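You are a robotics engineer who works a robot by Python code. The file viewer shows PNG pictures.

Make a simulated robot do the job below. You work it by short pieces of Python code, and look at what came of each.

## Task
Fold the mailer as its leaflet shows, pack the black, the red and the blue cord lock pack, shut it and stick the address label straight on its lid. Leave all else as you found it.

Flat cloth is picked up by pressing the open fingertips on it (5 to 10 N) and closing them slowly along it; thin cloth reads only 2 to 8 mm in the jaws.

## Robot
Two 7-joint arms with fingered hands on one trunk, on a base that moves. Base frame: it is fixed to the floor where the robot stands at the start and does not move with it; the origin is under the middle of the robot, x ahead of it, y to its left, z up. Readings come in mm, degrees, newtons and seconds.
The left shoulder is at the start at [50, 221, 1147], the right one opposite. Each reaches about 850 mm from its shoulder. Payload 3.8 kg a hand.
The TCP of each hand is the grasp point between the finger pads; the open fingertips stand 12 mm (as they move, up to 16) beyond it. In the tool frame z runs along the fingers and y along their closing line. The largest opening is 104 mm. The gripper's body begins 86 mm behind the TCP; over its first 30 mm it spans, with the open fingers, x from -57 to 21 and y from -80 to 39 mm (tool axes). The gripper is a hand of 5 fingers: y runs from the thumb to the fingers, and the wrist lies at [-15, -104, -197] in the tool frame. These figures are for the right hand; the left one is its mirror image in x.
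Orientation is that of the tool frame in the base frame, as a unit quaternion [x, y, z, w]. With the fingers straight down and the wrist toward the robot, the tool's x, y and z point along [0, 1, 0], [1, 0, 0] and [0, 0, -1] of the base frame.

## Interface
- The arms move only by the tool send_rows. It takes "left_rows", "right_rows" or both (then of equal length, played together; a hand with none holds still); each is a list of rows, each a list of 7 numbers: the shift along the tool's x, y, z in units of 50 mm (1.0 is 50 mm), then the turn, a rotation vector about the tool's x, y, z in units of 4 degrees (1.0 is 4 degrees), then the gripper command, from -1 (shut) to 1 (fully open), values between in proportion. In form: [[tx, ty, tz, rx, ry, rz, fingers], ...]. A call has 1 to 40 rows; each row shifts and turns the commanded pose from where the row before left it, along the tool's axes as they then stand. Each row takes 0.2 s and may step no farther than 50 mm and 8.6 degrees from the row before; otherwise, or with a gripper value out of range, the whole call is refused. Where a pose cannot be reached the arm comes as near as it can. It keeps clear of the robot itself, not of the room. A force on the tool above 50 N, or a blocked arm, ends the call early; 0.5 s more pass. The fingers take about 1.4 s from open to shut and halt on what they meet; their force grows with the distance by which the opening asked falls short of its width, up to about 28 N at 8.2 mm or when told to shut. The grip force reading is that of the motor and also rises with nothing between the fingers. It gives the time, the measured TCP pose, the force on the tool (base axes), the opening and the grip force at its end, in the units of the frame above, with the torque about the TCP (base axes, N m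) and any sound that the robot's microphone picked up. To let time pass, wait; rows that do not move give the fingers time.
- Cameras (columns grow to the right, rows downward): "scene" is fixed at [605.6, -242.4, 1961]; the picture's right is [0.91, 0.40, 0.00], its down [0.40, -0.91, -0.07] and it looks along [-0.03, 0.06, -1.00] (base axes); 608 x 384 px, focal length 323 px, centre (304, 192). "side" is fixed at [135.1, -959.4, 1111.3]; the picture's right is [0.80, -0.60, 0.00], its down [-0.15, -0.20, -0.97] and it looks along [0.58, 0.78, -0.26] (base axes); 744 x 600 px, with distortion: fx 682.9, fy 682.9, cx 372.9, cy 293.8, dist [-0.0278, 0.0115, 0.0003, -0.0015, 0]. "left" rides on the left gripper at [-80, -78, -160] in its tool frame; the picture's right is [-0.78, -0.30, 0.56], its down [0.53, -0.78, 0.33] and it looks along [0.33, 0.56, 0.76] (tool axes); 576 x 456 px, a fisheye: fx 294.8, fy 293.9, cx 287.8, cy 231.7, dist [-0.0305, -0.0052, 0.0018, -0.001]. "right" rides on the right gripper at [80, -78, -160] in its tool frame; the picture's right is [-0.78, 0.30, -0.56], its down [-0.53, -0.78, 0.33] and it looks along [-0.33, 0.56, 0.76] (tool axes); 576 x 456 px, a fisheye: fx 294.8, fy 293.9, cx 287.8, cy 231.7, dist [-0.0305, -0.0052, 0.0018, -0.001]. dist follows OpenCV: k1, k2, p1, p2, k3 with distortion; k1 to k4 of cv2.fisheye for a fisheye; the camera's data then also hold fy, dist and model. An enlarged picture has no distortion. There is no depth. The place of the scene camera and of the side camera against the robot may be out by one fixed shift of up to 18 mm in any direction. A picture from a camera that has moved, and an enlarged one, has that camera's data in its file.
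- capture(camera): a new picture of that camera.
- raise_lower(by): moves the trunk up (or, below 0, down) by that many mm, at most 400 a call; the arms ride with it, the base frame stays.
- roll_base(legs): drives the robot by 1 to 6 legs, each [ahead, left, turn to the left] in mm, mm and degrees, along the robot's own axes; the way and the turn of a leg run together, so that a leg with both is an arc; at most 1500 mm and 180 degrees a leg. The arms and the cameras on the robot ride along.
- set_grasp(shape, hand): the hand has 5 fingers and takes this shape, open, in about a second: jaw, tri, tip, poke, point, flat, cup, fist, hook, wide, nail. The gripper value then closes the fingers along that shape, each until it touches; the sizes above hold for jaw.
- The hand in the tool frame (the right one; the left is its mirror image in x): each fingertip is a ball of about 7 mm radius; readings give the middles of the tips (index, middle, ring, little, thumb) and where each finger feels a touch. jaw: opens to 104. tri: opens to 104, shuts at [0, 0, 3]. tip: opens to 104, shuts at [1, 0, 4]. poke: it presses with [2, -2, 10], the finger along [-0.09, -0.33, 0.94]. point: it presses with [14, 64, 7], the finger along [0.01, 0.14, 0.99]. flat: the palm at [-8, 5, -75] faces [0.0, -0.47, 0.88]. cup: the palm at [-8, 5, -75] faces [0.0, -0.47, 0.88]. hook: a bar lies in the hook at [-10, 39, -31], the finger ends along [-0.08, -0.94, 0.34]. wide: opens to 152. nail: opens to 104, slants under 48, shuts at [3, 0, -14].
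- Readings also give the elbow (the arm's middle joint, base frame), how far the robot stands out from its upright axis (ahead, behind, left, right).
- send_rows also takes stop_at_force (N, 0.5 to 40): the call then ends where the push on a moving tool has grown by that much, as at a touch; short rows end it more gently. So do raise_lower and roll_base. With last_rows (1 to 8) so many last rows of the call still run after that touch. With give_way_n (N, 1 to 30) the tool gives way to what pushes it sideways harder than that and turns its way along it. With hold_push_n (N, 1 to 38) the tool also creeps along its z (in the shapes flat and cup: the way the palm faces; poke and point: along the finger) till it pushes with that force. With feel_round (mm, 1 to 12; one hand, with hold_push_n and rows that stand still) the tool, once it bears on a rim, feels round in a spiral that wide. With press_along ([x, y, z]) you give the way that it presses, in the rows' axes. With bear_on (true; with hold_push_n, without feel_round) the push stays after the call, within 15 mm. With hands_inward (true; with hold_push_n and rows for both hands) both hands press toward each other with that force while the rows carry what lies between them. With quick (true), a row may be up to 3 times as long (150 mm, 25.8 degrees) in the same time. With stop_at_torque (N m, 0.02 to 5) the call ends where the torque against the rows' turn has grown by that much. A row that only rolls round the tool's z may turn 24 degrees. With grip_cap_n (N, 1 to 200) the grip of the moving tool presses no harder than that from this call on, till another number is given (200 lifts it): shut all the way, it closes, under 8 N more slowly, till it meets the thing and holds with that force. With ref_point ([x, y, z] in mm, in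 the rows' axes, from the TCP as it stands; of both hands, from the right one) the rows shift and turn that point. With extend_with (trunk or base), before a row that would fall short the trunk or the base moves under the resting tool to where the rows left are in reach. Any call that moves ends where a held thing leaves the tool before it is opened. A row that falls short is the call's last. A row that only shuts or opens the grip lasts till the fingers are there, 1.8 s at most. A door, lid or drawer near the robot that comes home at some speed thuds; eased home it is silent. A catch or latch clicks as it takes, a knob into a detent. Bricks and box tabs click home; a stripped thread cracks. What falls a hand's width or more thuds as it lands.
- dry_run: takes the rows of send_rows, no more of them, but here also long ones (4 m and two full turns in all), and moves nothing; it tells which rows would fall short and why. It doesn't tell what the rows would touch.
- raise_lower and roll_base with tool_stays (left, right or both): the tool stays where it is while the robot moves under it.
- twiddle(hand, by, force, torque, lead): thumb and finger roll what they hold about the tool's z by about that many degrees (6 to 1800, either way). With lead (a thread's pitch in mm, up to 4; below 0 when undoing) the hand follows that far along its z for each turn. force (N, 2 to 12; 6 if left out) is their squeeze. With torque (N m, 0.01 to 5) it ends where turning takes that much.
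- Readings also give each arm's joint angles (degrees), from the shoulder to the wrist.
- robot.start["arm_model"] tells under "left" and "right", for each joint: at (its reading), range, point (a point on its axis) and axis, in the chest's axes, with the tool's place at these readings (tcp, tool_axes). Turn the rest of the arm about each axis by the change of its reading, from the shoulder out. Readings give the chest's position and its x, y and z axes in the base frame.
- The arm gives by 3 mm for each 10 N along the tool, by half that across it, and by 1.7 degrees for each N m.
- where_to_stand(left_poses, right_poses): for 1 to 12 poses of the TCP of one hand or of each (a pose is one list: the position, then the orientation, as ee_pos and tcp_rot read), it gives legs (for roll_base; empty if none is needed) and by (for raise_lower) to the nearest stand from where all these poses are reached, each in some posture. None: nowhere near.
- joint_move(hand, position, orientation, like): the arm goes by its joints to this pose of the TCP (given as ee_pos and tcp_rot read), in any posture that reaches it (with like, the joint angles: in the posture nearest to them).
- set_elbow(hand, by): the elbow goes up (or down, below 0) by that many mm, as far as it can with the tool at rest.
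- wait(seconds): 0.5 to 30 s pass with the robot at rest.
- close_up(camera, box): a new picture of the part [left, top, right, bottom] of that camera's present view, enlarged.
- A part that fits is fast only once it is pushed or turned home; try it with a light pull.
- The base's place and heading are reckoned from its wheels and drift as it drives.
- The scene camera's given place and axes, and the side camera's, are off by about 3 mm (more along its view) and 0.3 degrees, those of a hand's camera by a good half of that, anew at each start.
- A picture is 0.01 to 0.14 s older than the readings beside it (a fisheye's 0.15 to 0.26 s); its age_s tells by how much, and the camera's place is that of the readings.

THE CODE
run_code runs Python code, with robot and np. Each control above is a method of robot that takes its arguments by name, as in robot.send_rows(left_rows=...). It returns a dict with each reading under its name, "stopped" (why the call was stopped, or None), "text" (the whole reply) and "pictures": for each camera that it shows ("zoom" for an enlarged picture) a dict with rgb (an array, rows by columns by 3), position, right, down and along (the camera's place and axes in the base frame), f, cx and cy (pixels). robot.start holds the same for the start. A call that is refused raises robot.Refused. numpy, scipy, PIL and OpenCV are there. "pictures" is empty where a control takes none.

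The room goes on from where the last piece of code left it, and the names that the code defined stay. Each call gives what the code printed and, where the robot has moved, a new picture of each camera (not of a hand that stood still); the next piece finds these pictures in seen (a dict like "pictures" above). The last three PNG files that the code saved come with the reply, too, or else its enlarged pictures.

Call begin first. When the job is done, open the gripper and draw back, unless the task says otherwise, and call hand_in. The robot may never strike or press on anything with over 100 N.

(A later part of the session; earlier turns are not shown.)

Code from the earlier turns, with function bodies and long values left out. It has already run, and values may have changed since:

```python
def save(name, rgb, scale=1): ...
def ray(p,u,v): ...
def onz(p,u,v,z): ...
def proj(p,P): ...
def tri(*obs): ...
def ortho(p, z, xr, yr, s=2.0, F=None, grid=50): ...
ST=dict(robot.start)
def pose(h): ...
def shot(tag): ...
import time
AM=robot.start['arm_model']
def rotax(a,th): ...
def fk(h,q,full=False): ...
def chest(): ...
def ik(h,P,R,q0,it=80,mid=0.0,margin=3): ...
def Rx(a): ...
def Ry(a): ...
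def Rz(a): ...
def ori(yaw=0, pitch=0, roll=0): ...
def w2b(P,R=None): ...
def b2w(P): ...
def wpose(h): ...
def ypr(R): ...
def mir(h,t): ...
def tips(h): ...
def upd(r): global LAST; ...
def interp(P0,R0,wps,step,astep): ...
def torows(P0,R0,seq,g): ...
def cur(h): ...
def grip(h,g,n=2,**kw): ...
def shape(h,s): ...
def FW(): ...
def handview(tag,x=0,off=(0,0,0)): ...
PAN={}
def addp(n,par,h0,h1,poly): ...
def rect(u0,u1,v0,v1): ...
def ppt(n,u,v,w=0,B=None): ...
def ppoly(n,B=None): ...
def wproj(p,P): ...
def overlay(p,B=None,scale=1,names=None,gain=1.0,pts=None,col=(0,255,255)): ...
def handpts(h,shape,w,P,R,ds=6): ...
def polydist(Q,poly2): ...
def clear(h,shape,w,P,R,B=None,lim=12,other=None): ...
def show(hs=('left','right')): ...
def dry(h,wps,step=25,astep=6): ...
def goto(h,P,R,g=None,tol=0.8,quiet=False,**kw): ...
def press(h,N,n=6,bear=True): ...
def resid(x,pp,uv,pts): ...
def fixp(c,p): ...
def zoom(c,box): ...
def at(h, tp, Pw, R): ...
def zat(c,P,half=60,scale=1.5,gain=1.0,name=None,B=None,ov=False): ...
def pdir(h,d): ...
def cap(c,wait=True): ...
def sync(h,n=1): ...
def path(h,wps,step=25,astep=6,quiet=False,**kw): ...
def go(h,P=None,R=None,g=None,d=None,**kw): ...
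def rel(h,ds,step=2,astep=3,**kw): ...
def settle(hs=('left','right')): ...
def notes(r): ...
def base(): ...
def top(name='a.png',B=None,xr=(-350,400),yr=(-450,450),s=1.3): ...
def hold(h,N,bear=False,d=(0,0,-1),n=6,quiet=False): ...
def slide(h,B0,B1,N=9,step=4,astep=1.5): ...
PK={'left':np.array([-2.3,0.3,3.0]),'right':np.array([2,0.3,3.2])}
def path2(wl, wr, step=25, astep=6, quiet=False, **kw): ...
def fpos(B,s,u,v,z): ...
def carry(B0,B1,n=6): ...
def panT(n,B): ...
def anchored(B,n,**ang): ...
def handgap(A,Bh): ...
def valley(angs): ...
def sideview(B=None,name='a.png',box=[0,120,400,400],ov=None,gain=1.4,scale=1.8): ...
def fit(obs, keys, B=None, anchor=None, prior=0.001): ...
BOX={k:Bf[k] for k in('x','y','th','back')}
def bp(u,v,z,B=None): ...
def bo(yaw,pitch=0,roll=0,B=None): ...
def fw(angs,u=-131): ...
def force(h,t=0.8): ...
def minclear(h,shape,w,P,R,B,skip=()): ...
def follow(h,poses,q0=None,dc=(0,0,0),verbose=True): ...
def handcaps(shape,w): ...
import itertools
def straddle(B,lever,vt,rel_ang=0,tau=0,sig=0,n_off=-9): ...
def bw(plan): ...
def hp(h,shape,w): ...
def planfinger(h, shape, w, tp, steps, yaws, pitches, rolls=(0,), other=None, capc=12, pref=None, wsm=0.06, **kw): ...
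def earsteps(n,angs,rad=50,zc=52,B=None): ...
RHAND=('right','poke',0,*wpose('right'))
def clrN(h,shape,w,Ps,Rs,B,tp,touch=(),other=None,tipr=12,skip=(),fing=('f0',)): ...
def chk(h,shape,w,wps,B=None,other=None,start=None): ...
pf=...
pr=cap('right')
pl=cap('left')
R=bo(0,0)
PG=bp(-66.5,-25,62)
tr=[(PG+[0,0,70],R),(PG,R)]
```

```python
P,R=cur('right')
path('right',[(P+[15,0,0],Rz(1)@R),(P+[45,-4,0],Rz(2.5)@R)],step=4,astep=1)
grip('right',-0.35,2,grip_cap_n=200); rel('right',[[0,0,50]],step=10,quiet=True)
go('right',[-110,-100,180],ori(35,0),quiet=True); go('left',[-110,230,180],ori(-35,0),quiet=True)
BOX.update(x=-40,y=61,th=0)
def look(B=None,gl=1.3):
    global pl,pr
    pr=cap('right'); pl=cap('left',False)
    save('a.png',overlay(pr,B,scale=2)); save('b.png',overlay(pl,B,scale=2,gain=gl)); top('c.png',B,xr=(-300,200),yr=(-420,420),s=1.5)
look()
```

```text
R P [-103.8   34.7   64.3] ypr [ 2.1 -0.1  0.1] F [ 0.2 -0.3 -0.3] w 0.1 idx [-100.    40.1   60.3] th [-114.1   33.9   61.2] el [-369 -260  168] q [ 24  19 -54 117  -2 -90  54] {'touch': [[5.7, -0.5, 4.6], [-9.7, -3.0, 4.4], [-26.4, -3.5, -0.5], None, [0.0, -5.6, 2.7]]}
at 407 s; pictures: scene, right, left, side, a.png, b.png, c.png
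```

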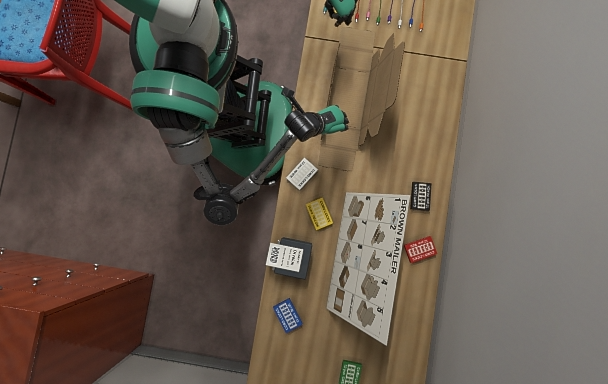

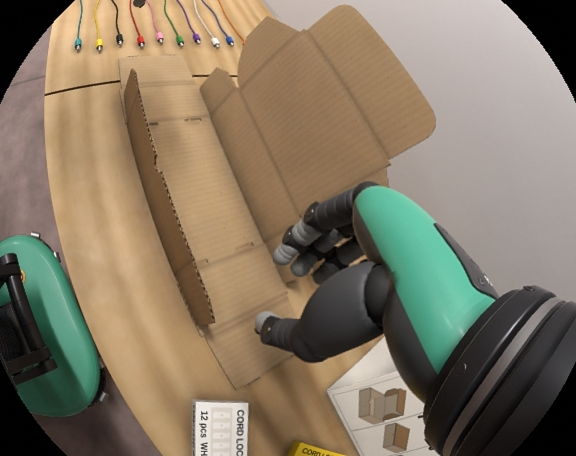

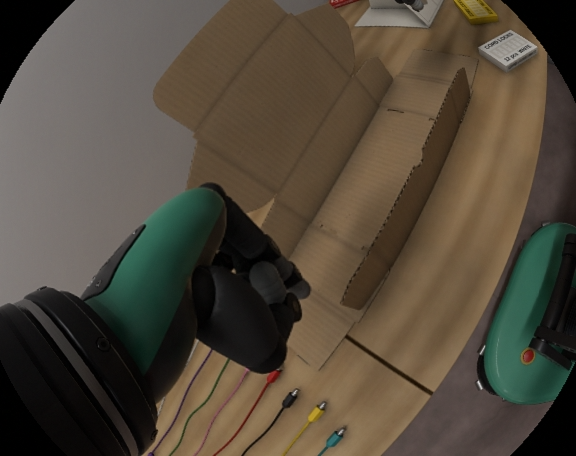

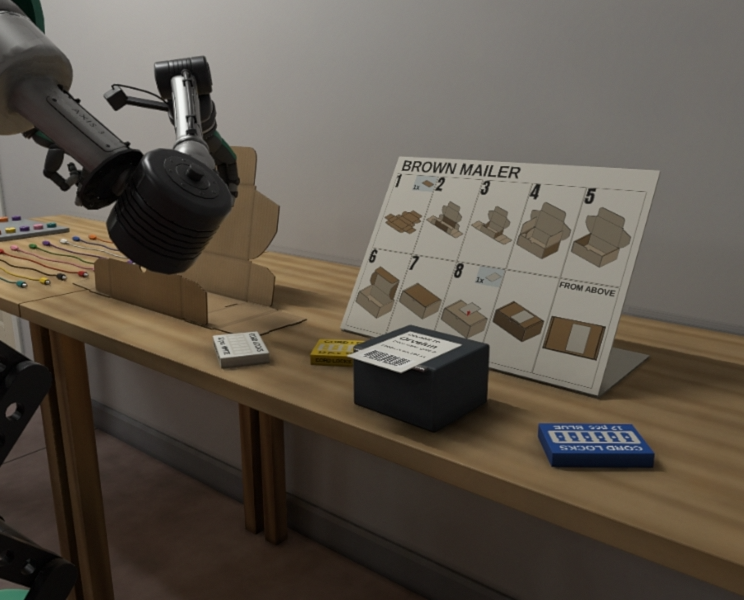

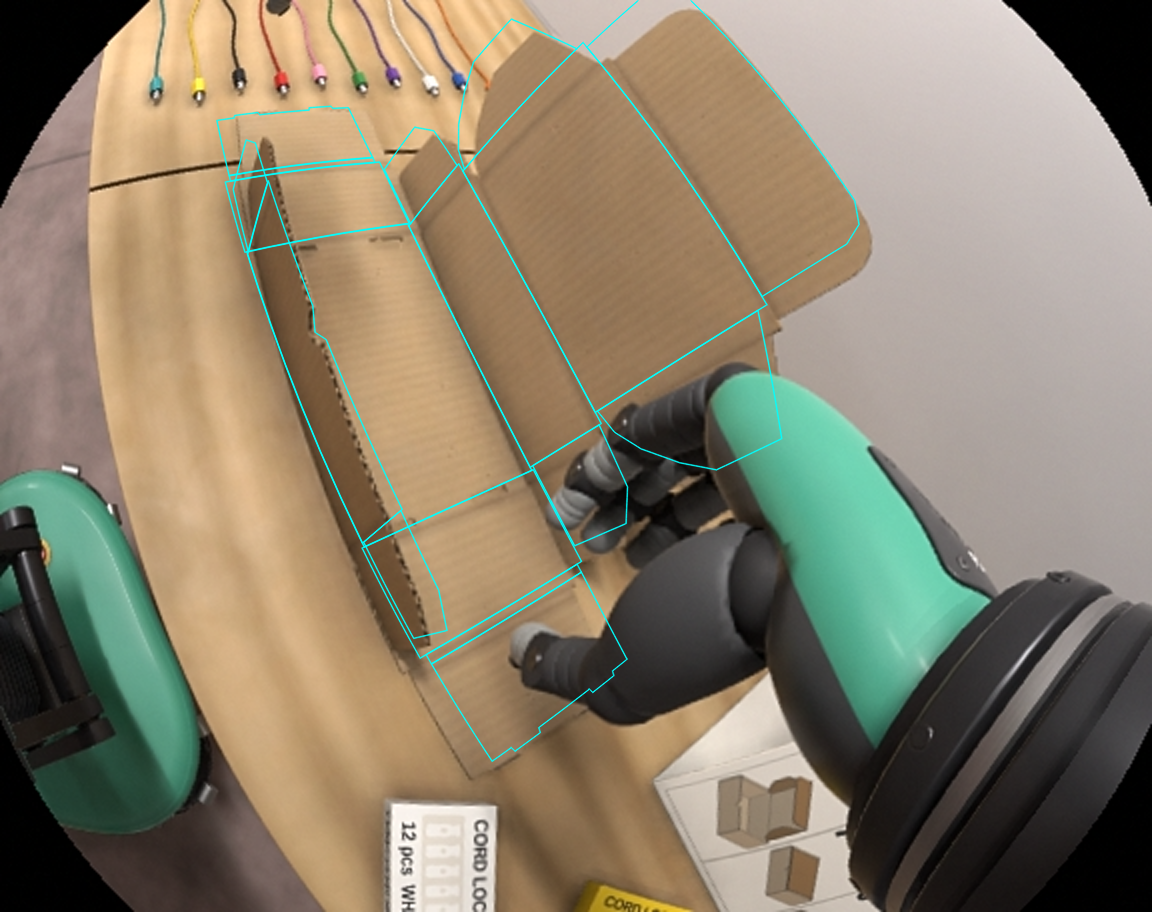

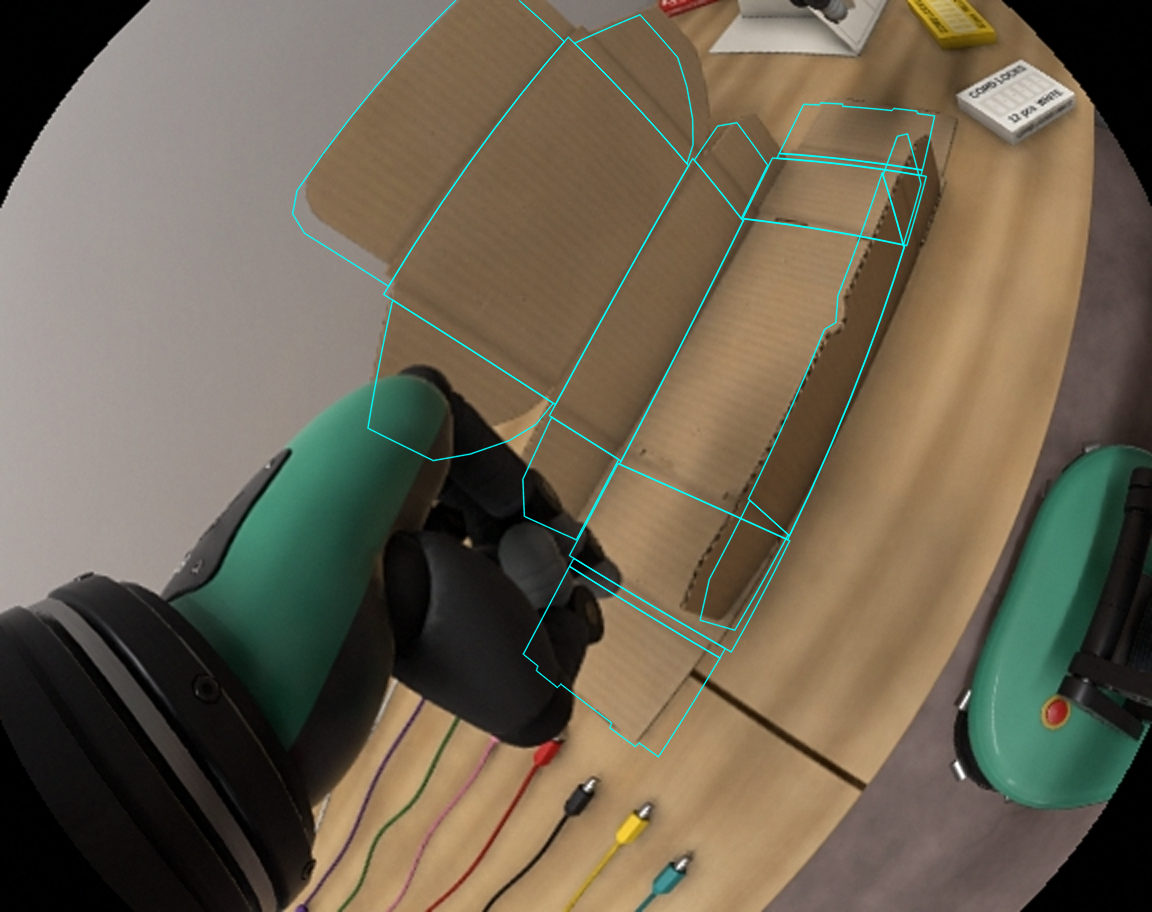

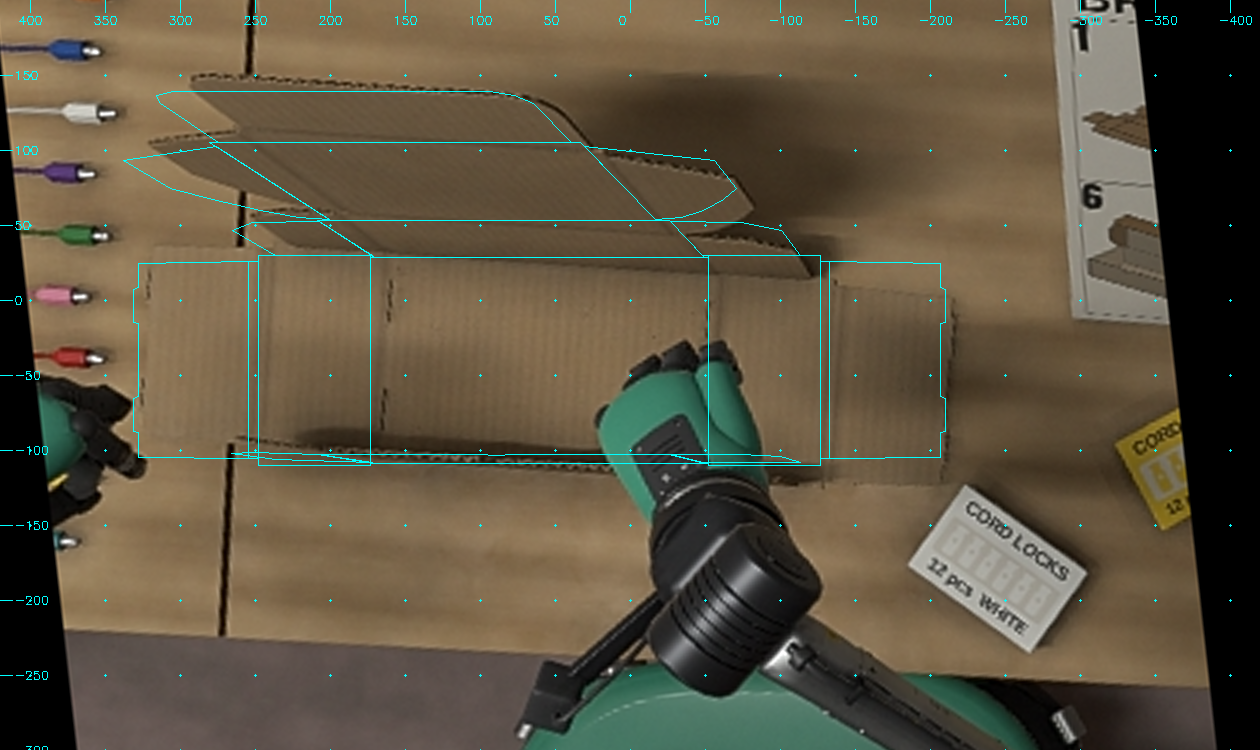

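```python
from scipy.ndimage import gaussian_filter, map_coordinates
from scipy.optimize import minimize
def edgesamples(B,ds=7):
    S=[]
    for n,p in PAN.items():
        if n.startswith('spine'): continue
        Q=p['poly']
        for i in range(len(Q)):
            a,b=Q[i],Q[(i+1)%len(Q)]; L=np.linalg.norm(b-a); k=int(L/ds)
            if k<1: continue
            for s in (np.arange(k)+0.5)/k: S.append((n,a+(b-a)*s,(b-a)/L))
    for u in(-1,1):
        for v in(-1,1):
            for uu in(26,33,40,47): S.append(('floor',np.array([u*uu,v*109.3,1.5]),np.array([1.,0,0]))); S.append(('floor',np.array([u*uu,v*104.8,1.5]),np.array([1.,0,0])))
    names=np.array([s[0] for s in S]); return names,np.array([s[1] for s in S]),np.array([s[2] for s in S])
ES=edgesamples(BOX)
def wsamples(B,idx=None):
    names,Q,T=ES; X=np.zeros_like(Q); D=np.zeros_like(Q)
    for n in PAN:
        m=names==n; R,t=panT(n,B); X[m]=Q[m]@R.T+t; D[m]=T[m]@R.T
    return X,D
def visible(p,B,X):
    o=b2w(p['position']); V=X-o; vis=np.ones(len(X),bool)
    for n in PAN:
        R,t=panT(n,B); oo=(o-t)@R; VV=V@R; s=-oo[2]/(VV[:,2]+1e-9); H=oo+VV*s[:,None]
        L=np.linalg.norm(V,axis=1); m=(s>0)&(s<1-5/L)
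        if m.any(): 
            H[:,2]=0; vis[np.where(m)[0][polydist(H[m],PAN[n]['poly'][:,:2])==0]]=False
    for h in('left','right'):
        Y,r,nm=handpts(h,ST[h+'_shape'] if ST[h+'_shape']!='fist' else 'poke',ST[h+'_grip_width'],*wpose(h),ds=12)
        k=np.array([n not in('cam','stalk') for n in nm]) if np.linalg.norm(Y-o,axis=1).min()<30 else np.ones(len(Y),bool)
        Y=Y[k]; r=r[k]+4
        P,R=wpose(h); wr=P+R@mir(h,[-15,-104,-197]); F=np.linspace(wr,b2w(ST[h+'_elbow']),16); Y=np.vstack([Y,F]); r=np.r_[r,np.linspace(32,55,16)]
        U=V/np.linalg.norm(V,axis=1)[:,None]; s=(Y-o)@U.T; d2=((Y-o)**2).sum(1)[:,None]-s**2
        vis&=~((d2<r[:,None]**2)&(s>0)&(s<np.linalg.norm(V,axis=1))).any(0)
    uv=wproj(p,X); H,Wd=p['rgb'].shape[:2]; vis&=(uv[:,0]>6)&(uv[:,0]<Wd-6)&(uv[:,1]>6)&(uv[:,1]<H-6)
    if p.get('model')=='fisheye': vis&=np.hypot(uv[:,0]-p['cx'],uv[:,1]-p['cy'])<295
    return vis
def autofit(pics,keys,B=None,sigs=(5,2.5,1.3),quiet=False):
    B=dict(B or BOX); G=[np.log(p['rgb'].astype(float)+20) for p in pics]
    for sg in sigs:
        X,D=wsamples(B); vs=[visible(p,B,X) for p in pics]; Ts=[]
        for g in G:
            gx=np.stack([gaussian_filter(g[...,c],0.9,order=(0,1)) for c in range(3)],-1); gy=np.stack([gaussian_filter(g[...,c],0.9,order=(1,0)) for c in range(3)],-1)
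            J=[(gx*gx).sum(-1),(gx*gy).sum(-1),(gy*gy).sum(-1)]; m=np.sqrt(J[0]+J[2])+0.04
            Ts.append([gaussian_filter(j/m**2,sg) for j in J])
        def f(x):
            b={**B,**dict(zip(keys,x))}; X,D=wsamples(b); s=0
            for p,v,T in zip(pics,vs,Ts):
                uv=wproj(p,X[v]); t=wproj(p,X[v]+D[v])-uv; t/=np.linalg.norm(t,axis=1)[:,None]+1e-9; nx,ny=-t[:,1],t[:,0]
                a,b_,c=[map_coordinates(j,[uv[:,1],uv[:,0]],order=1,mode='nearest') for j in T]
                s+=((a*nx*nx+2*b_*nx*ny+c*ny*ny)-0.7*(a*ny*ny-2*b_*nx*ny+c*nx*nx)).sum()
            return -s
        x0=np.array([B.get(k,0) for k in keys],float)
        r=minimize(f,x0,method='L-BFGS-B',bounds=[(x-12,x+12) for x in x0],options=dict(maxiter=30,eps=0.05))
        B.update({k:round(float(v),1) for k,v in zip(keys,r.x)})
    if not quiet: print({k:B[k] for k in keys})
    return B
def look(keys=None,B=None,gl=1.3,use=('left','right','scene')):
    global pl,pr,psc,BOX
    pr=cap('right'); pl=cap('left',False); psc=zoom('scene',[270,10,450,190])
    if keys:
        B=autofit([dict(left=pl,right=pr,scene=psc)[u] for u in use],keys,B); BOX=B
    save('a.png',overlay(pr,B,scale=2)); save('b.png',overlay(pl,B,scale=2,gain=gl)); save('c.png',overlay(psc,B,scale=2))
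t0=time.time(); look(['x','y','th','front','back'],{**BOX,'x':-42,'y':55,'th':-3.4}); print(time.time()-t0)
```

```text
{'x': -43.5, 'y': 55.8, 'th': -4.0, 'front': 93.7, 'back': 79.2}
9.754948616027832
at 407 s; pictures: scene, side, a.png, b.png, c.png
```

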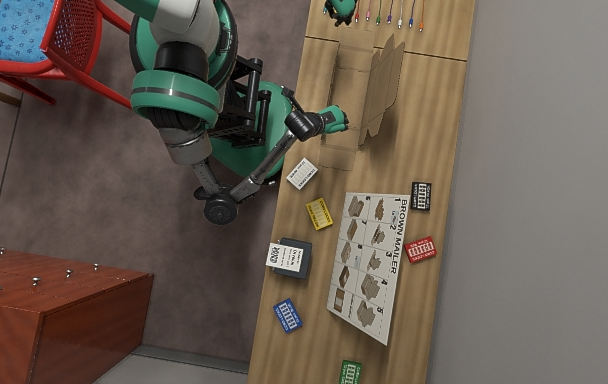

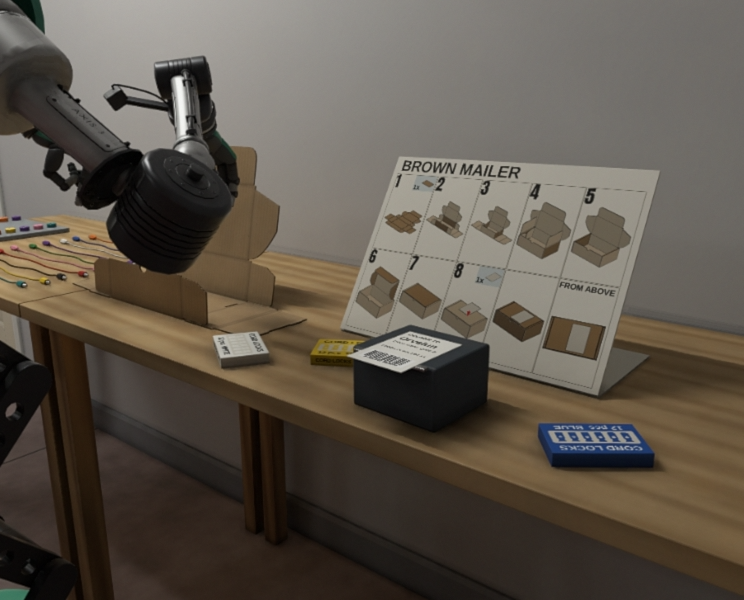

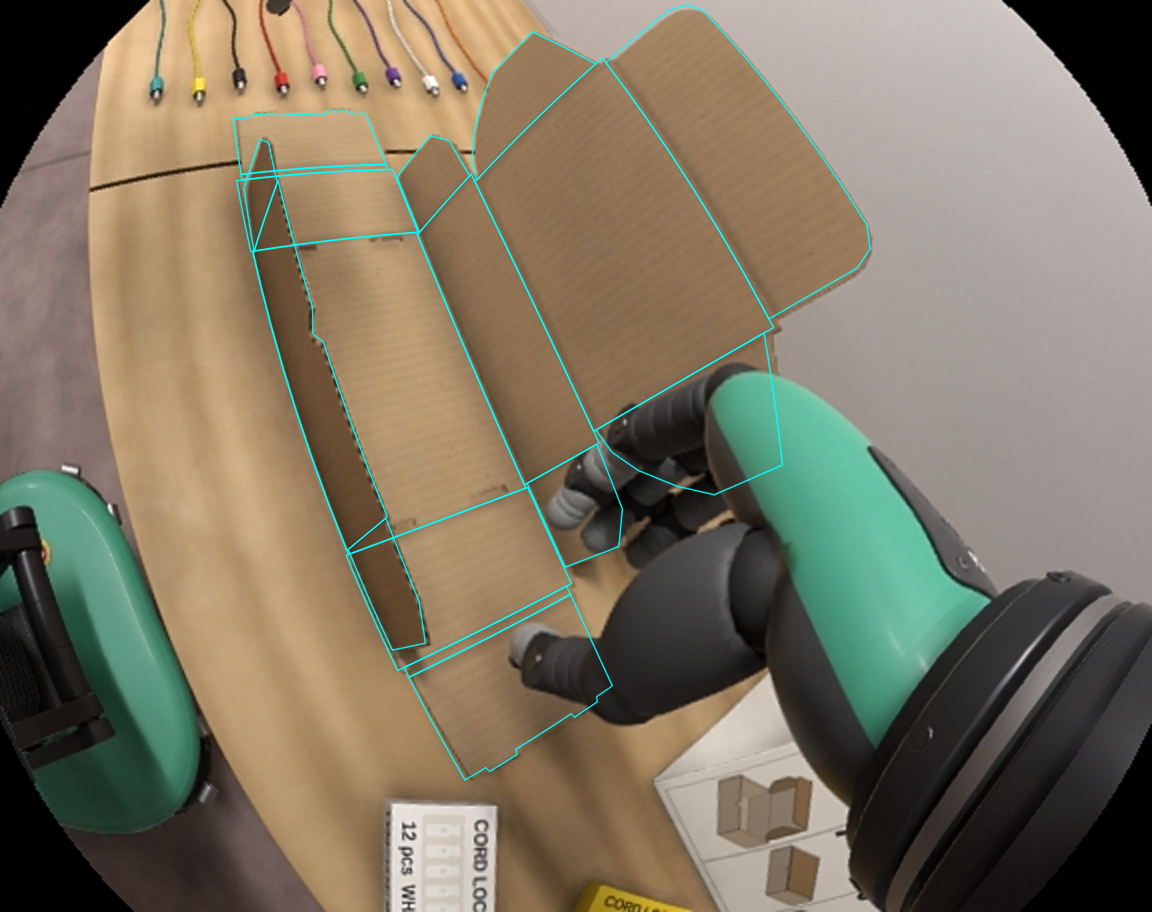

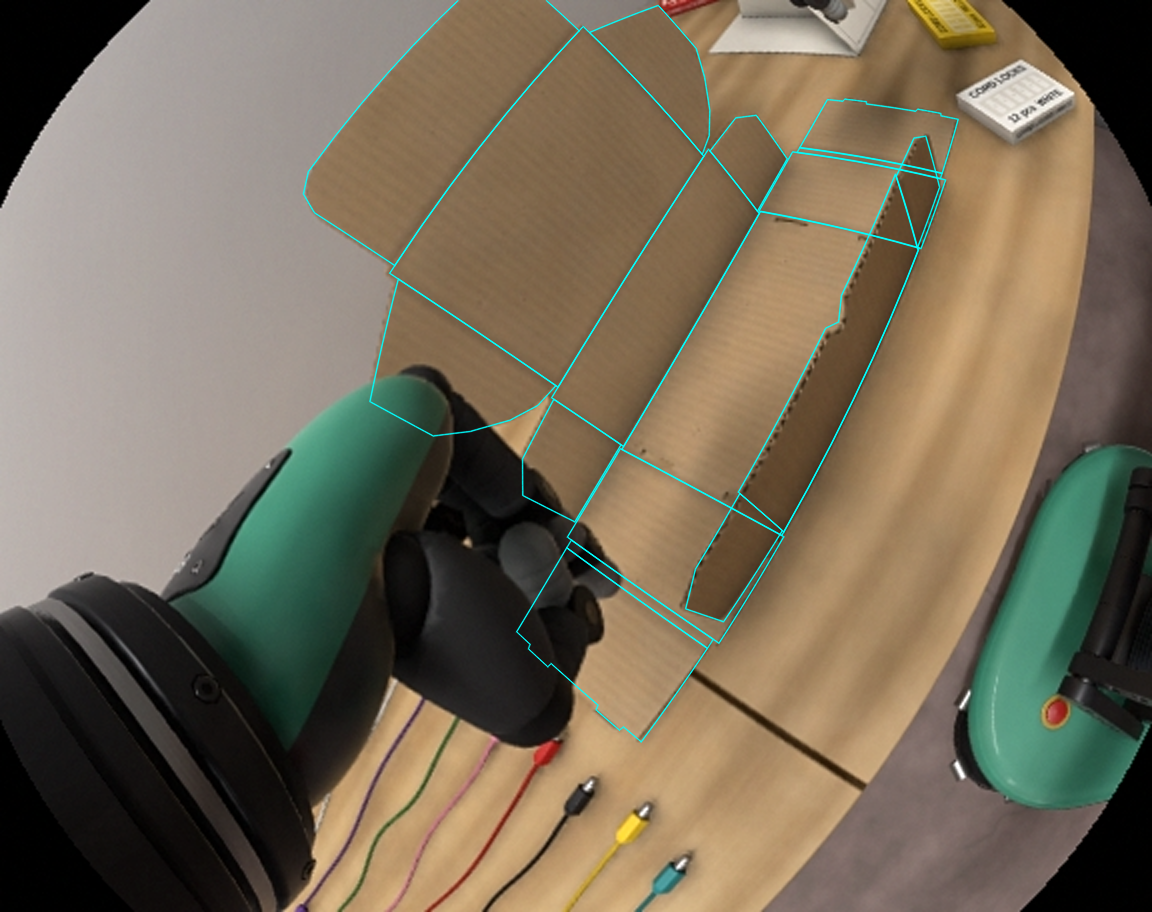

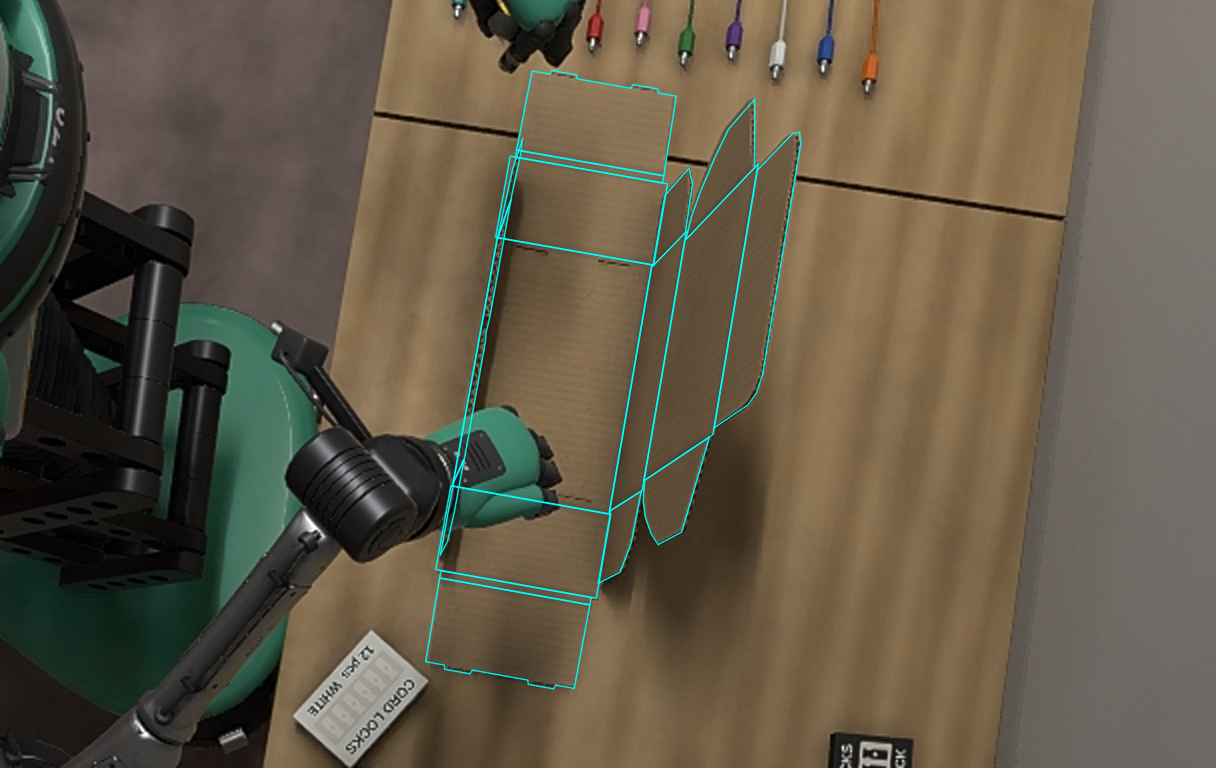

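```python
for k,v in PAN.items(): print(k,{a:(np.round(b,1).tolist() if isinstance(b,np.ndarray) else b) for a,b in v.items()})
look()
```

```text
floor {'par': None, 'h0': None, 'h1': None, 'poly': [[-68.7, -112.6, 0.0], [68.7, -112.6, 0.0], [68.7, 112.6, 0.0], [-68.7, 112.6, 0.0]]}
front {'par': 'floor', 'h0': [-68.7, -1.0, 0.0], 'h1': [-68.7, 1.0, 0.0], 'poly': [[-68.7, -110.1, 0.0], [-68.7, 110.1, 0.0], [-143.4, 110.1, 0.0], [-143.4, 11.1, 0.0], [-133.3, 0.0, 0.0], [-143.4, -11.1, 0.0], [-143.4, -110.1, 0.0]]}
back {'par': 'floor', 'h0': [68.7, 1.0, 0.0], 'h1': [68.7, -1.0, 0.0], 'poly': [[68.7, -110.1, 0.0], [143.4, -110.1, 0.0], [143.4, 110.1, 0.0], [68.7, 110.1, 0.0]]}
lid {'par': 'back', 'h0': [143.4, 1.0, 0.0], 'h1': [143.4, -1.0, 0.0], 'poly': [[143.4, -102.0, 0.0], [276.7, -102.0, 0.0], [276.7, 102.0, 0.0], [143.4, 102.0, 0.0]]}
tuck {'par': 'lid', 'h0': [276.7, 1.0, 0.0], 'h1': [276.7, -1.0, 0.0], 'poly': [[276.7, -97.0, 0.0], [331.3, -97.0, 0.0], [342.4, -91.9, 0.0], [347.4, -80.8, 0.0], [347.4, 80.8, 0.0], [342.4, 91.9, 0.0], [331.3, 97.0, 0.0], [276.7, 97.0, 0.0]]}
sideL {'par': 'floor', 'h0': [-1.0, 112.6, 0.0], 'h1': [1.0, 112.6, 0.0], 'poly': [[-70.2, 112.6, 0.0], [70.2, 112.6, 0.0], [70.2, 187.4, 0.0], [-70.2, 187.4, 0.0]]}
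spineL {'par': 'sideL', 'h0': [-1.0, 187.4, 0.0], 'h1': [1.0, 187.4, 0.0], 'poly': [[-65.6, 187.4, 0.0], [65.6, 187.4, 0.0], [65.6, 193.9, 0.0], [-65.6, 193.9, 0.0]]}
inL {'par': 'spineL', 'h0': [-1.0, 193.9, 0.0], 'h1': [1.0, 193.9, 0.0], 'poly': [[-65.6, 193.9, 0.0], [-64.6, 267.6, 0.0], [-48.5, 267.6, 0.0], [-47.5, 271.2, 0.0], [-25.2, 271.2, 0.0], [-24.2, 267.6, 0.0], [24.2, 267.6, 0.0], [25.2, 271.2, 0.0], [47.5, 271.2, 0.0], [48.5, 267.6, 0.0], [64.6, 267.6, 0.0], [65.6, 193.9, 0.0]]}
efL {'par': 'front', 'h0': [-1.0, 110.1, 0.0], 'h1': [1.0, 110.1, 0.0], 'poly': [[-71.7, 110.1, 0.0], [-71.7, 174.7, 0.0], [-123.2, 174.7, 0.0], [-138.4, 153.5, 0.0], [-141.4, 110.1, 0.0]]}
ebL {'par': 'back', 'h0': [-1.0, 110.1, 0.0], 'h1': [1.0, 110.1, 0.0], 'poly': [[71.7, 110.1, 0.0], [71.7, 174.7, 0.0], [123.2, 174.7, 0.0], [138.4, 153.5, 0.0], [141.4, 110.1, 0.0]]}
dustL {'par': 'lid', 'h0': [-1.0, 102.0, 0.0], 'h1': [1.0, 102.0, 0.0], 'poly': [[145.4, 102.0, 0.0], [149.5, 119.2, 0.0], [161.6, 136.4, 0.0], [181.8, 154.5, 0.0], [202.0, 167.7, 0.0], [247.4, 167.7, 0.0], [270.7, 102.0, 0.0]]}
sideR {'par': 'floor', 'h0': [1.0, -112.6, 0.0], 'h1': [-1.0, -112.6, 0.0], 'poly': [[-70.2, -112.6, 0.0], [70.2, -112.6, 0.0], [70.2, -187.4, 0.0], [-70.2, -187.4, 0.0]]}
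spineR {'par': 'sideR', 'h0': [1.0, -187.4, 0.0], 'h1': [-1.0, -187.4, 0.0], 'poly': [[-65.6, -187.4, 0.0], [65.6, -187.4, 0.0], [65.6, -193.9, 0.0], [-65.6, -193.9, 0.0]]}
inR {'par': 'spineR', 'h0': [1.0, -193.9, 0.0], 'h1': [-1.0, -193.9, 0.0], 'poly': [[-65.6, -193.9, 0.0], [-64.6, -267.6, 0.0], [-48.5, -267.6, 0.0], [-47.5, -271.2, 0.0], [-25.2, -271.2, 0.0], [-24.2, -267.6, 0.0], [24.2, -267.6, 0.0], [25.2, -271.2, 0.0], [47.5, -271.2, 0.0], [48.5, -267.6, 0.0], [64.6, -267.6, 0.0], [65.6, -193.9, 0.0]]}
efR {'par': 'front', 'h0': [1.0, -110.1, 0.0], 'h1': [-1.0, -110.1, 0.0], 'poly': [[-71.7, -110.1, 0.0], [-71.7, -174.7, 0.0], [-123.2, -174.7, 0.0], [-138.4, -153.5, 0.0], [-141.4, -110.1, 0.0]]}
ebR {'par': 'back', 'h0': [1.0, -110.1, 0.0], 'h1': [-1.0, -110.1, 0.0], 'poly': [[71.7, -110.1, 0.0], [71.7, -174.7, 0.0], [123.2, -174.7, 0.0], [138.4, -153.5, 0.0], [141.4, -110.1, 0.0]]}
dustR {'par': 'lid', 'h0': [1.0, -102.0, 0.0], 'h1': [-1.0, -102.0, 0.0], 'poly': [[145.4, -102.0, 0.0], [149.5, -119.2, 0.0], [161.6, -136.4, 0.0], [181.8, -154.5, 0.0], [202.0, -167.7, 0.0], [247.4, -167.7, 0.0], [270.7, -102.0, 0.0]]}
at 408 s; pictures: scene, side, a.png, b.png, c.png
```

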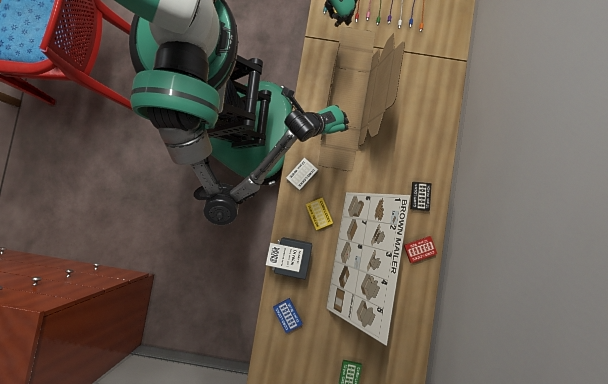

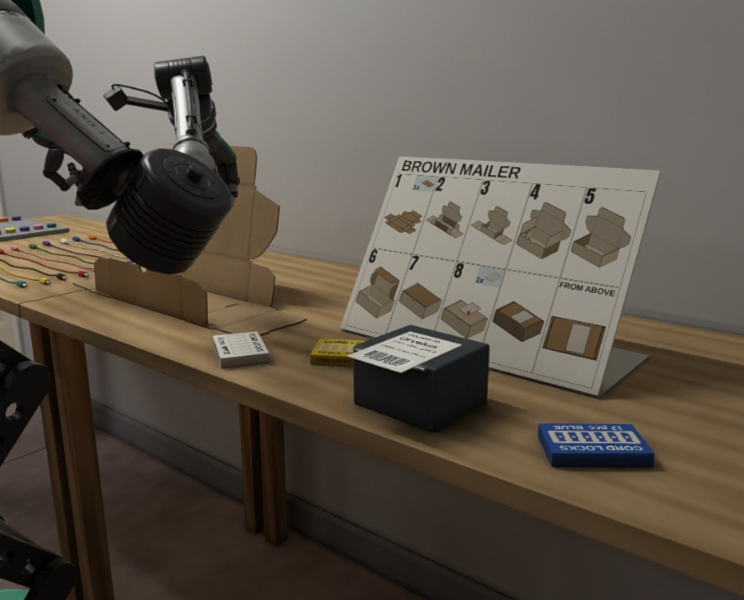

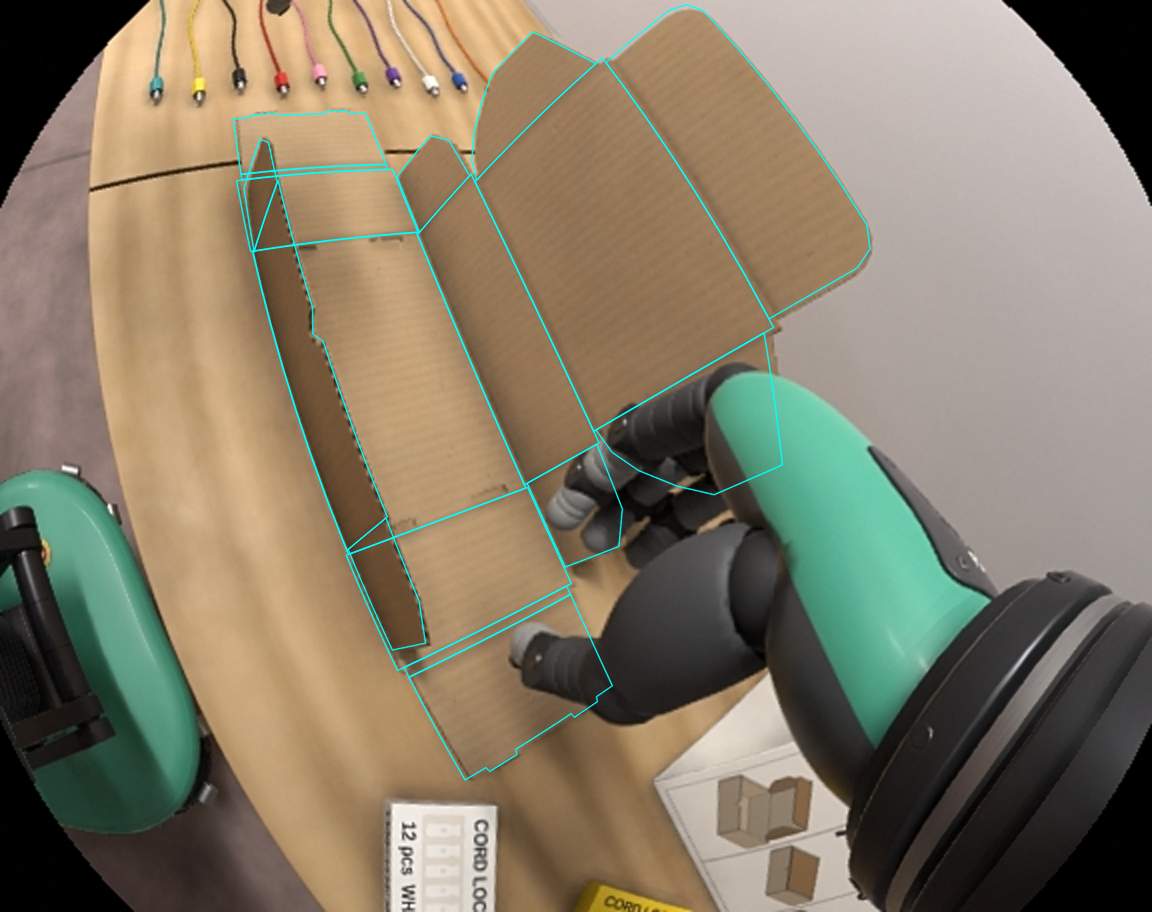

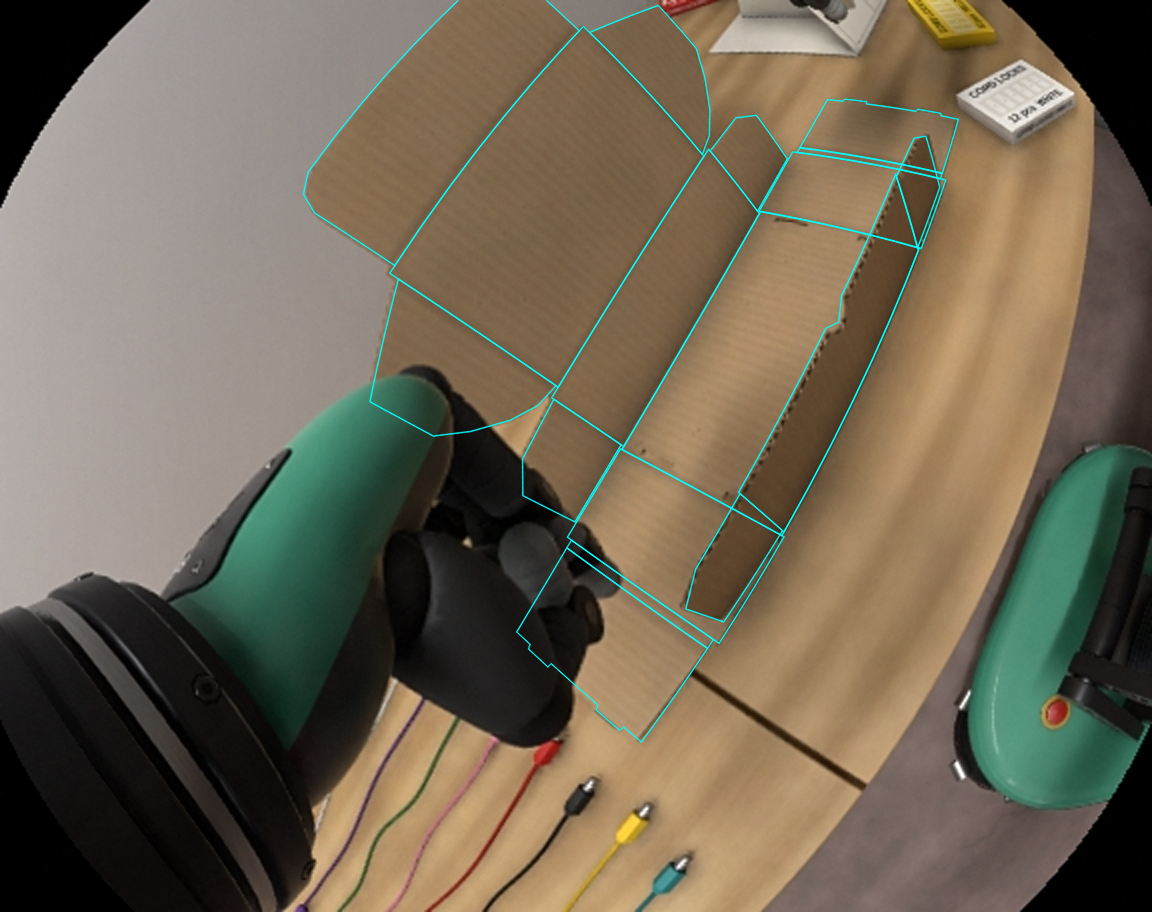

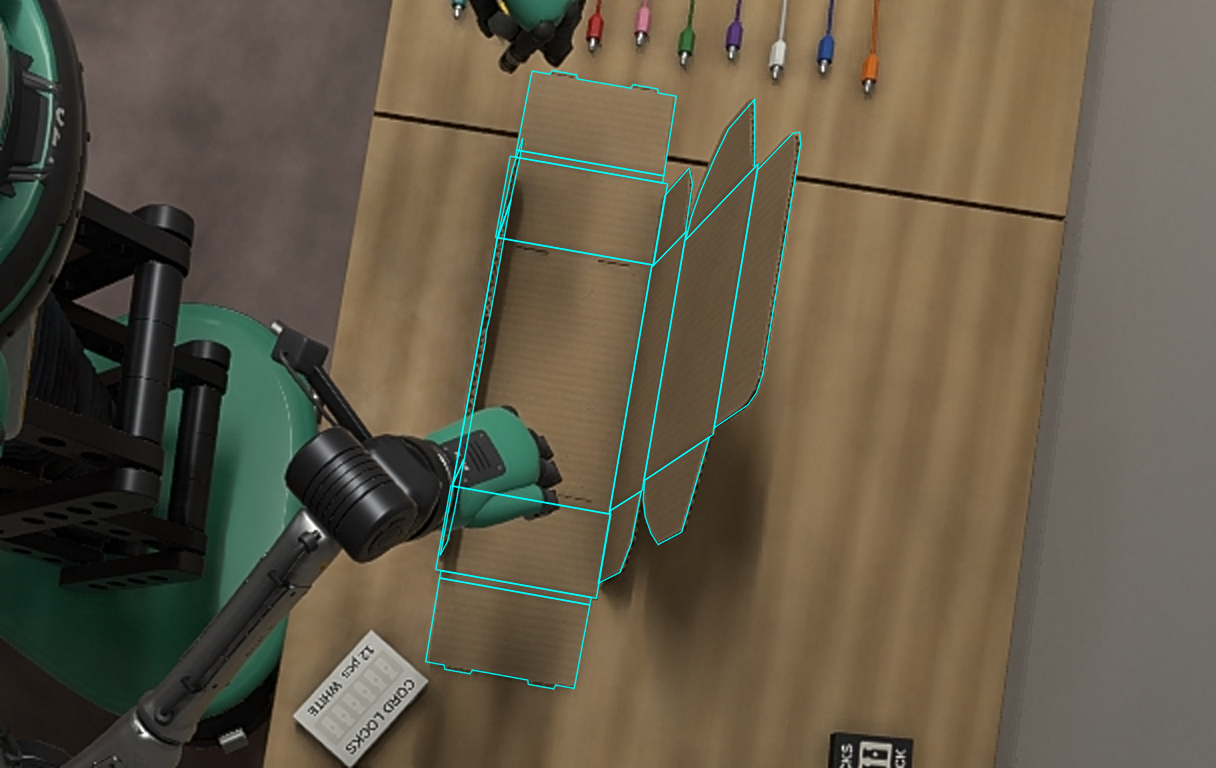

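```python
show()
```

```text
L P [-110.9  228.   177.7] ypr [-35.2   0.1   0.1] F [-0.2  1.  -0.3] w 0.0 idx [-113.1  227.5  174.6] th [-117.2  224.9  218.4] el [-429  503  276] q [ 11  58 -10 134  58 -74  10] 
R P [-109.3 -101.6  181.8] ypr [35.1 -0.3  0.1] F [ 0.4 -0.3 -0.6] w 31.5 idx [-92.9 -82.5 177.7] th [-129.9 -115.4  178.7] el [-393 -389  241] q [ 22  47 -22 134  50 -82  14]
at 408 s; pictures: none, as the robot has not moved
```

```python
for yaw in (60,70,80,90):
    R=bo(yaw,0); P=bp(-8,-20,13.5)
    print(yaw,minclear('right','tip',104,P,R,BOX,skip=('floor','table')))
    follow('right',[(P+[0,0,120],R),(P,R)])
Rh=bo(75,0); Ph=bp(-8,-20,13.5); oth=('right','tip',104,Ph,Rh)
st=earsteps('efL',[-1,0,20,40,60,80,100,116],46,52)
wl=planfinger('left','poke',0,PK['left'],st,range(-90,11,10),range(0,46,5),other=oth,pref=(-55,35,0))
follow('left',wl)
B2={**BOX,'efL':80}
st2=earsteps('ebL',[-1,0,20,40,60,80,100,116],50,50,B2)
wl2=planfinger('left','poke',0,PK['left'],st2,range(-120,11,10),range(0,51,5),other=oth,pref=(-60,35,0))
follow('left',wl2);
```

```text
60 (19, 'front', 't')
[ 43  28 -48 108  50 -74  -1] 0.0 0.0 el [-298. -302.  233.]
[ 36  27 -54  97  45 -58  -7] 0.0 0.0 el [-326. -297.  208.]
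70 (25, 'back', 'f3')
[ 46  28 -48 104  59 -73 -13] 0.0 0.0 el [-291. -303.  240.]
[ 38  27 -54  93  55 -58 -21] 0.0 0.0 el [-317. -295.  214.]
80 (26, 'sideR', 't')
[ 48  28 -49 100  66 -74 -25] 0.0 0.0 el [-283. -300.  247.]
[ 41  26 -55  89  64 -61 -35] 0.0 0.0 el [-307. -291.  219.]
90 (25, 'sideR', 't')
[ 51  26 -50  96  73 -77 -37] 0.0 0.0 el [-273. -294.  255.]
[ 44  25 -56  84  71 -64 -48] 0.0 0.0 el [-294. -284.  226.]
0 [-118.  217.   53.] [-60.  45.   0.] 19.6 efL:f1
1 [-107.  217.   52.] [-60.  45.   0.] 12.3 efL:f0
2 [-91. 216.  51.] [-60.  45.   0.] 12.7 efL:f0
3 [-76. 209.  50.] [-60.  45.   0.] 12.8 efL:f0
4 [-64. 198.  50.] [-60.  45.   0.] 12.7 efL:f0
5 [-56. 184.  49.] [-60.  45.   0.] 12.3 efL:f0
6 [-54. 168.  49.] [-60.  45.   0.] 11.7 efL:f0
7 [-57. 155.  49.] [-70.  45.   0.] 11.3 efL:f0
[-12  31   5  99 115 -62 -93] 0.0 0.0 el [-520.  412.  182.]
[ -9  26   7  98 110 -66 -91] 0.0 0.0 el [-510.  389.  168.]
[ -5  23   8  95 106 -69 -90] 0.0 0.0 el [-494.  377.  161.]
[ -2  21   7  92 104 -69 -89] 0.0 0.0 el [-479.  369.  157.]
[  0  20   6  91 102 -69 -89] 0.0 0.0 el [-468.  362.  155.]
[  2  19   4  90 101 -67 -88] 0.0 0.0 el [-462.  356.  153.]
[  2  18   2  91 100 -66 -88] 0.0 0.0 el [-460.  350.  151.]
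[  9  20  -2  84 102 -74 -90] 0.0 0.0 el [-426.  358.  158.]
0 [ 65. 209.  45.] [-80.  50.   0.] 11.7 ebL:t
1 [ 54. 209.  47.] [-80.  50.   0.] 7.5 ebL:f0
2 [ 37. 211.  51.] [-80.  50.   0.] 9.0 ebL:f0
3 [ 20. 206.  54.] [-70.  50.   0.] 10.1 ebL:f0
4 [  6. 196.  56.] [-60.  45.   0.] 10.5 ebL:f0
5 [ -4. 181.  58.] [-60.  45.   0.] 11.8 dustL:f3
6 [ -8. 164.  59.] [-60.  45.   0.] 13.1 ebL:f0
7 [ -7. 150.  58.] [-60.  45.   0.] 11.6 dustL:f3
[  60   16  -16    5  108  -98 -119] 32.4 0.3 el [-228.  332.  293.]
[  60   16  -12    5  104  -98 -120] 22.9 0.3 el [-230.  334.  292.]
[  57   17   -6    8   99  -99 -119] 7.6 0.0 el [-237.  339.  282.]
[  56   16    4    5   94  -97 -121] 17.6 5.6 el [-240.  342.  278.]
[  55   16    8    5   92  -94 -120] 43.1 13.8 el [-243.  340.  273.]
[  54   14    9    5   92  -94 -120] 48.6 15.5 el [-243.  335.  269.]
[  54   13    9    5   91  -94 -121] 52.0 16.6 el [-243.  327.  267.]
[  54   11    8    5   91  -93 -121] 52.9 16.9 el [-241.  320.  266.]
at 408 s; pictures: none, as the robot has not moved
```

```python
print(AM['left']['range'],AM['right']['range'])
def scan(h,shape,w,tp,steps,yaws,pitches,rolls=(0,),other=None,q0=None,minc=3,topn=12,**kw):
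    cand=np.array(list(itertools.product(yaws,pitches,rolls)),float); Rs=np.array([bo(*c) for c in cand])
    C=[];Wh=[]
    for Q,B,tch in steps:
        c,who=clrN(h,shape,w,np.array(Q)-Rs@np.array(tp),Rs,B,tp,tch,other,**kw); C.append(c); Wh.append(who)
    C=np.array(C); m=C.min(0); order=np.argsort(-m); k=0
    lo,hi=np.array(AM[h]['range']).T
    for i in order:
        if m[i]<minc or k>=topn: break
        P0,R0=cur(h); first=(np.array(steps[0][0])-Rs[i]@np.array(tp),Rs[i])
        seq=[(p,r) for p,r,_ in interp(P0,R0,[first],60,15)]+[(np.array(s[0])-Rs[i]@np.array(tp),Rs[i]) for s in steps[1:]]
        res=follow(h,seq,q0=q0,verbose=False); ep=max(r[1] for r in res[-len(steps):]); mg=min(np.minimum(r[0]-lo,hi-r[0]).min() for r in res[-len(steps):])
        j=C[:,i].argmin(); print(cand[i],'clr',round(m[i],1),Wh[j][i],'step',j,'ikerr',round(ep,1),'margin',round(mg),res[-len(steps)][0].round().astype(int),'elz',round(min(r[3][2] for r in res))); k+=1
scan('left','poke',0,PK['left'],st2,range(-100,1,10),range(10,51,5),other=oth,topn=25)
```

```text
[[-66.0, 170.0], [-23.0, 147.0], [-147.0, 147.0], [2.0, 144.0], [-164.0, 164.0], [-115.0, 115.0], [-172.0, 172.0]] [[-66.0, 170.0], [-23.0, 147.0], [-147.0, 147.0], [2.0, 144.0], [-164.0, 164.0], [-115.0, 115.0], [-172.0, 172.0]]
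[-70.  50.   0.] clr 7.0 ebL:f0 step 1 ikerr 0.3 margin 13 [  52   16    1   15   98  -89 -116] elz 167
[-70.  45.   0.] clr 5.7 dustL:f3 step 4 ikerr 0.0 margin 29 [  45   19   -9   31  105  -83 -107] elz 169
[-60.  50.   0.] clr 4.8 ebL:t step 0 ikerr 0.0 margin 37 [  32   18   -2   48  108  -74 -103] elz 152
[-60.  40.   0.] clr 4.4 ebL:t step 0 ikerr 0.0 margin 43 [ 31  23  -9  58 103 -67 -92] elz 160
[-60.  45.   0.] clr 4.4 ebL:t step 0 ikerr 0.0 margin 39 [ 31  20  -5  53 106 -71 -98] elz 155
[-60.  35.   0.] clr 4.3 dustL:palm step 0 ikerr 0.0 margin 46 [ 31  25 -13  61 101 -65 -87] elz 167
[-30.  35.   0.] clr 3.2 ebL:t step 0 ikerr 0.0 margin 36 [ 19  42 -32  89  89 -15 -48] elz 183
[-50.  35.   0.] clr 3.1 ebL:t step 0 ikerr 0.0 margin 47 [ 23  27 -13  73  99 -52 -79] elz 161
at 408 s; pictures: none, as the robot has not moved
```

```python
shape('right','tip')
Rh=bo(78,0); Ph=bp(-8,-20,13.5)
wp=[(Ph+[-20,-10,165],Rh),(Ph+[0,0,110],Rh),(Ph+[0,0,6],Rh)]
chk('right','tip',104,wp)
path('right',wp,quiet=True)
hold('right',20,bear=True); print(tips('right').round(1))
```

```text
clear [(75.8, 'lid:f3'), (47.0, 'lid:f3'), (5.7, 'floor:f0')]
off by [-1.9  0.9  5. ]
R P [-52.9  38.4   9.4] ypr [73.9  0.5 -0. ] F [-0.8  0.5 19. ] w 103.3 idx [-36.7  93.7   8.3] th [-69.9 -19.9   7.8] el [-328 -274  200] q [ 35  22 -47  89  58 -64 -36] {'touch': [[0.6, 59.0, 7.5], None, None, None, [-0.3, -60.5, 6.3]]}
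[[-36.7  93.7   8.3]
 [-45.8  31.8  56.6]
 [-30.6  24.6  64.7]
 [-19.7  20.4  72. ]
 [-69.9 -19.9   7.8]]
at 414 s; pictures: scene, right, side
```

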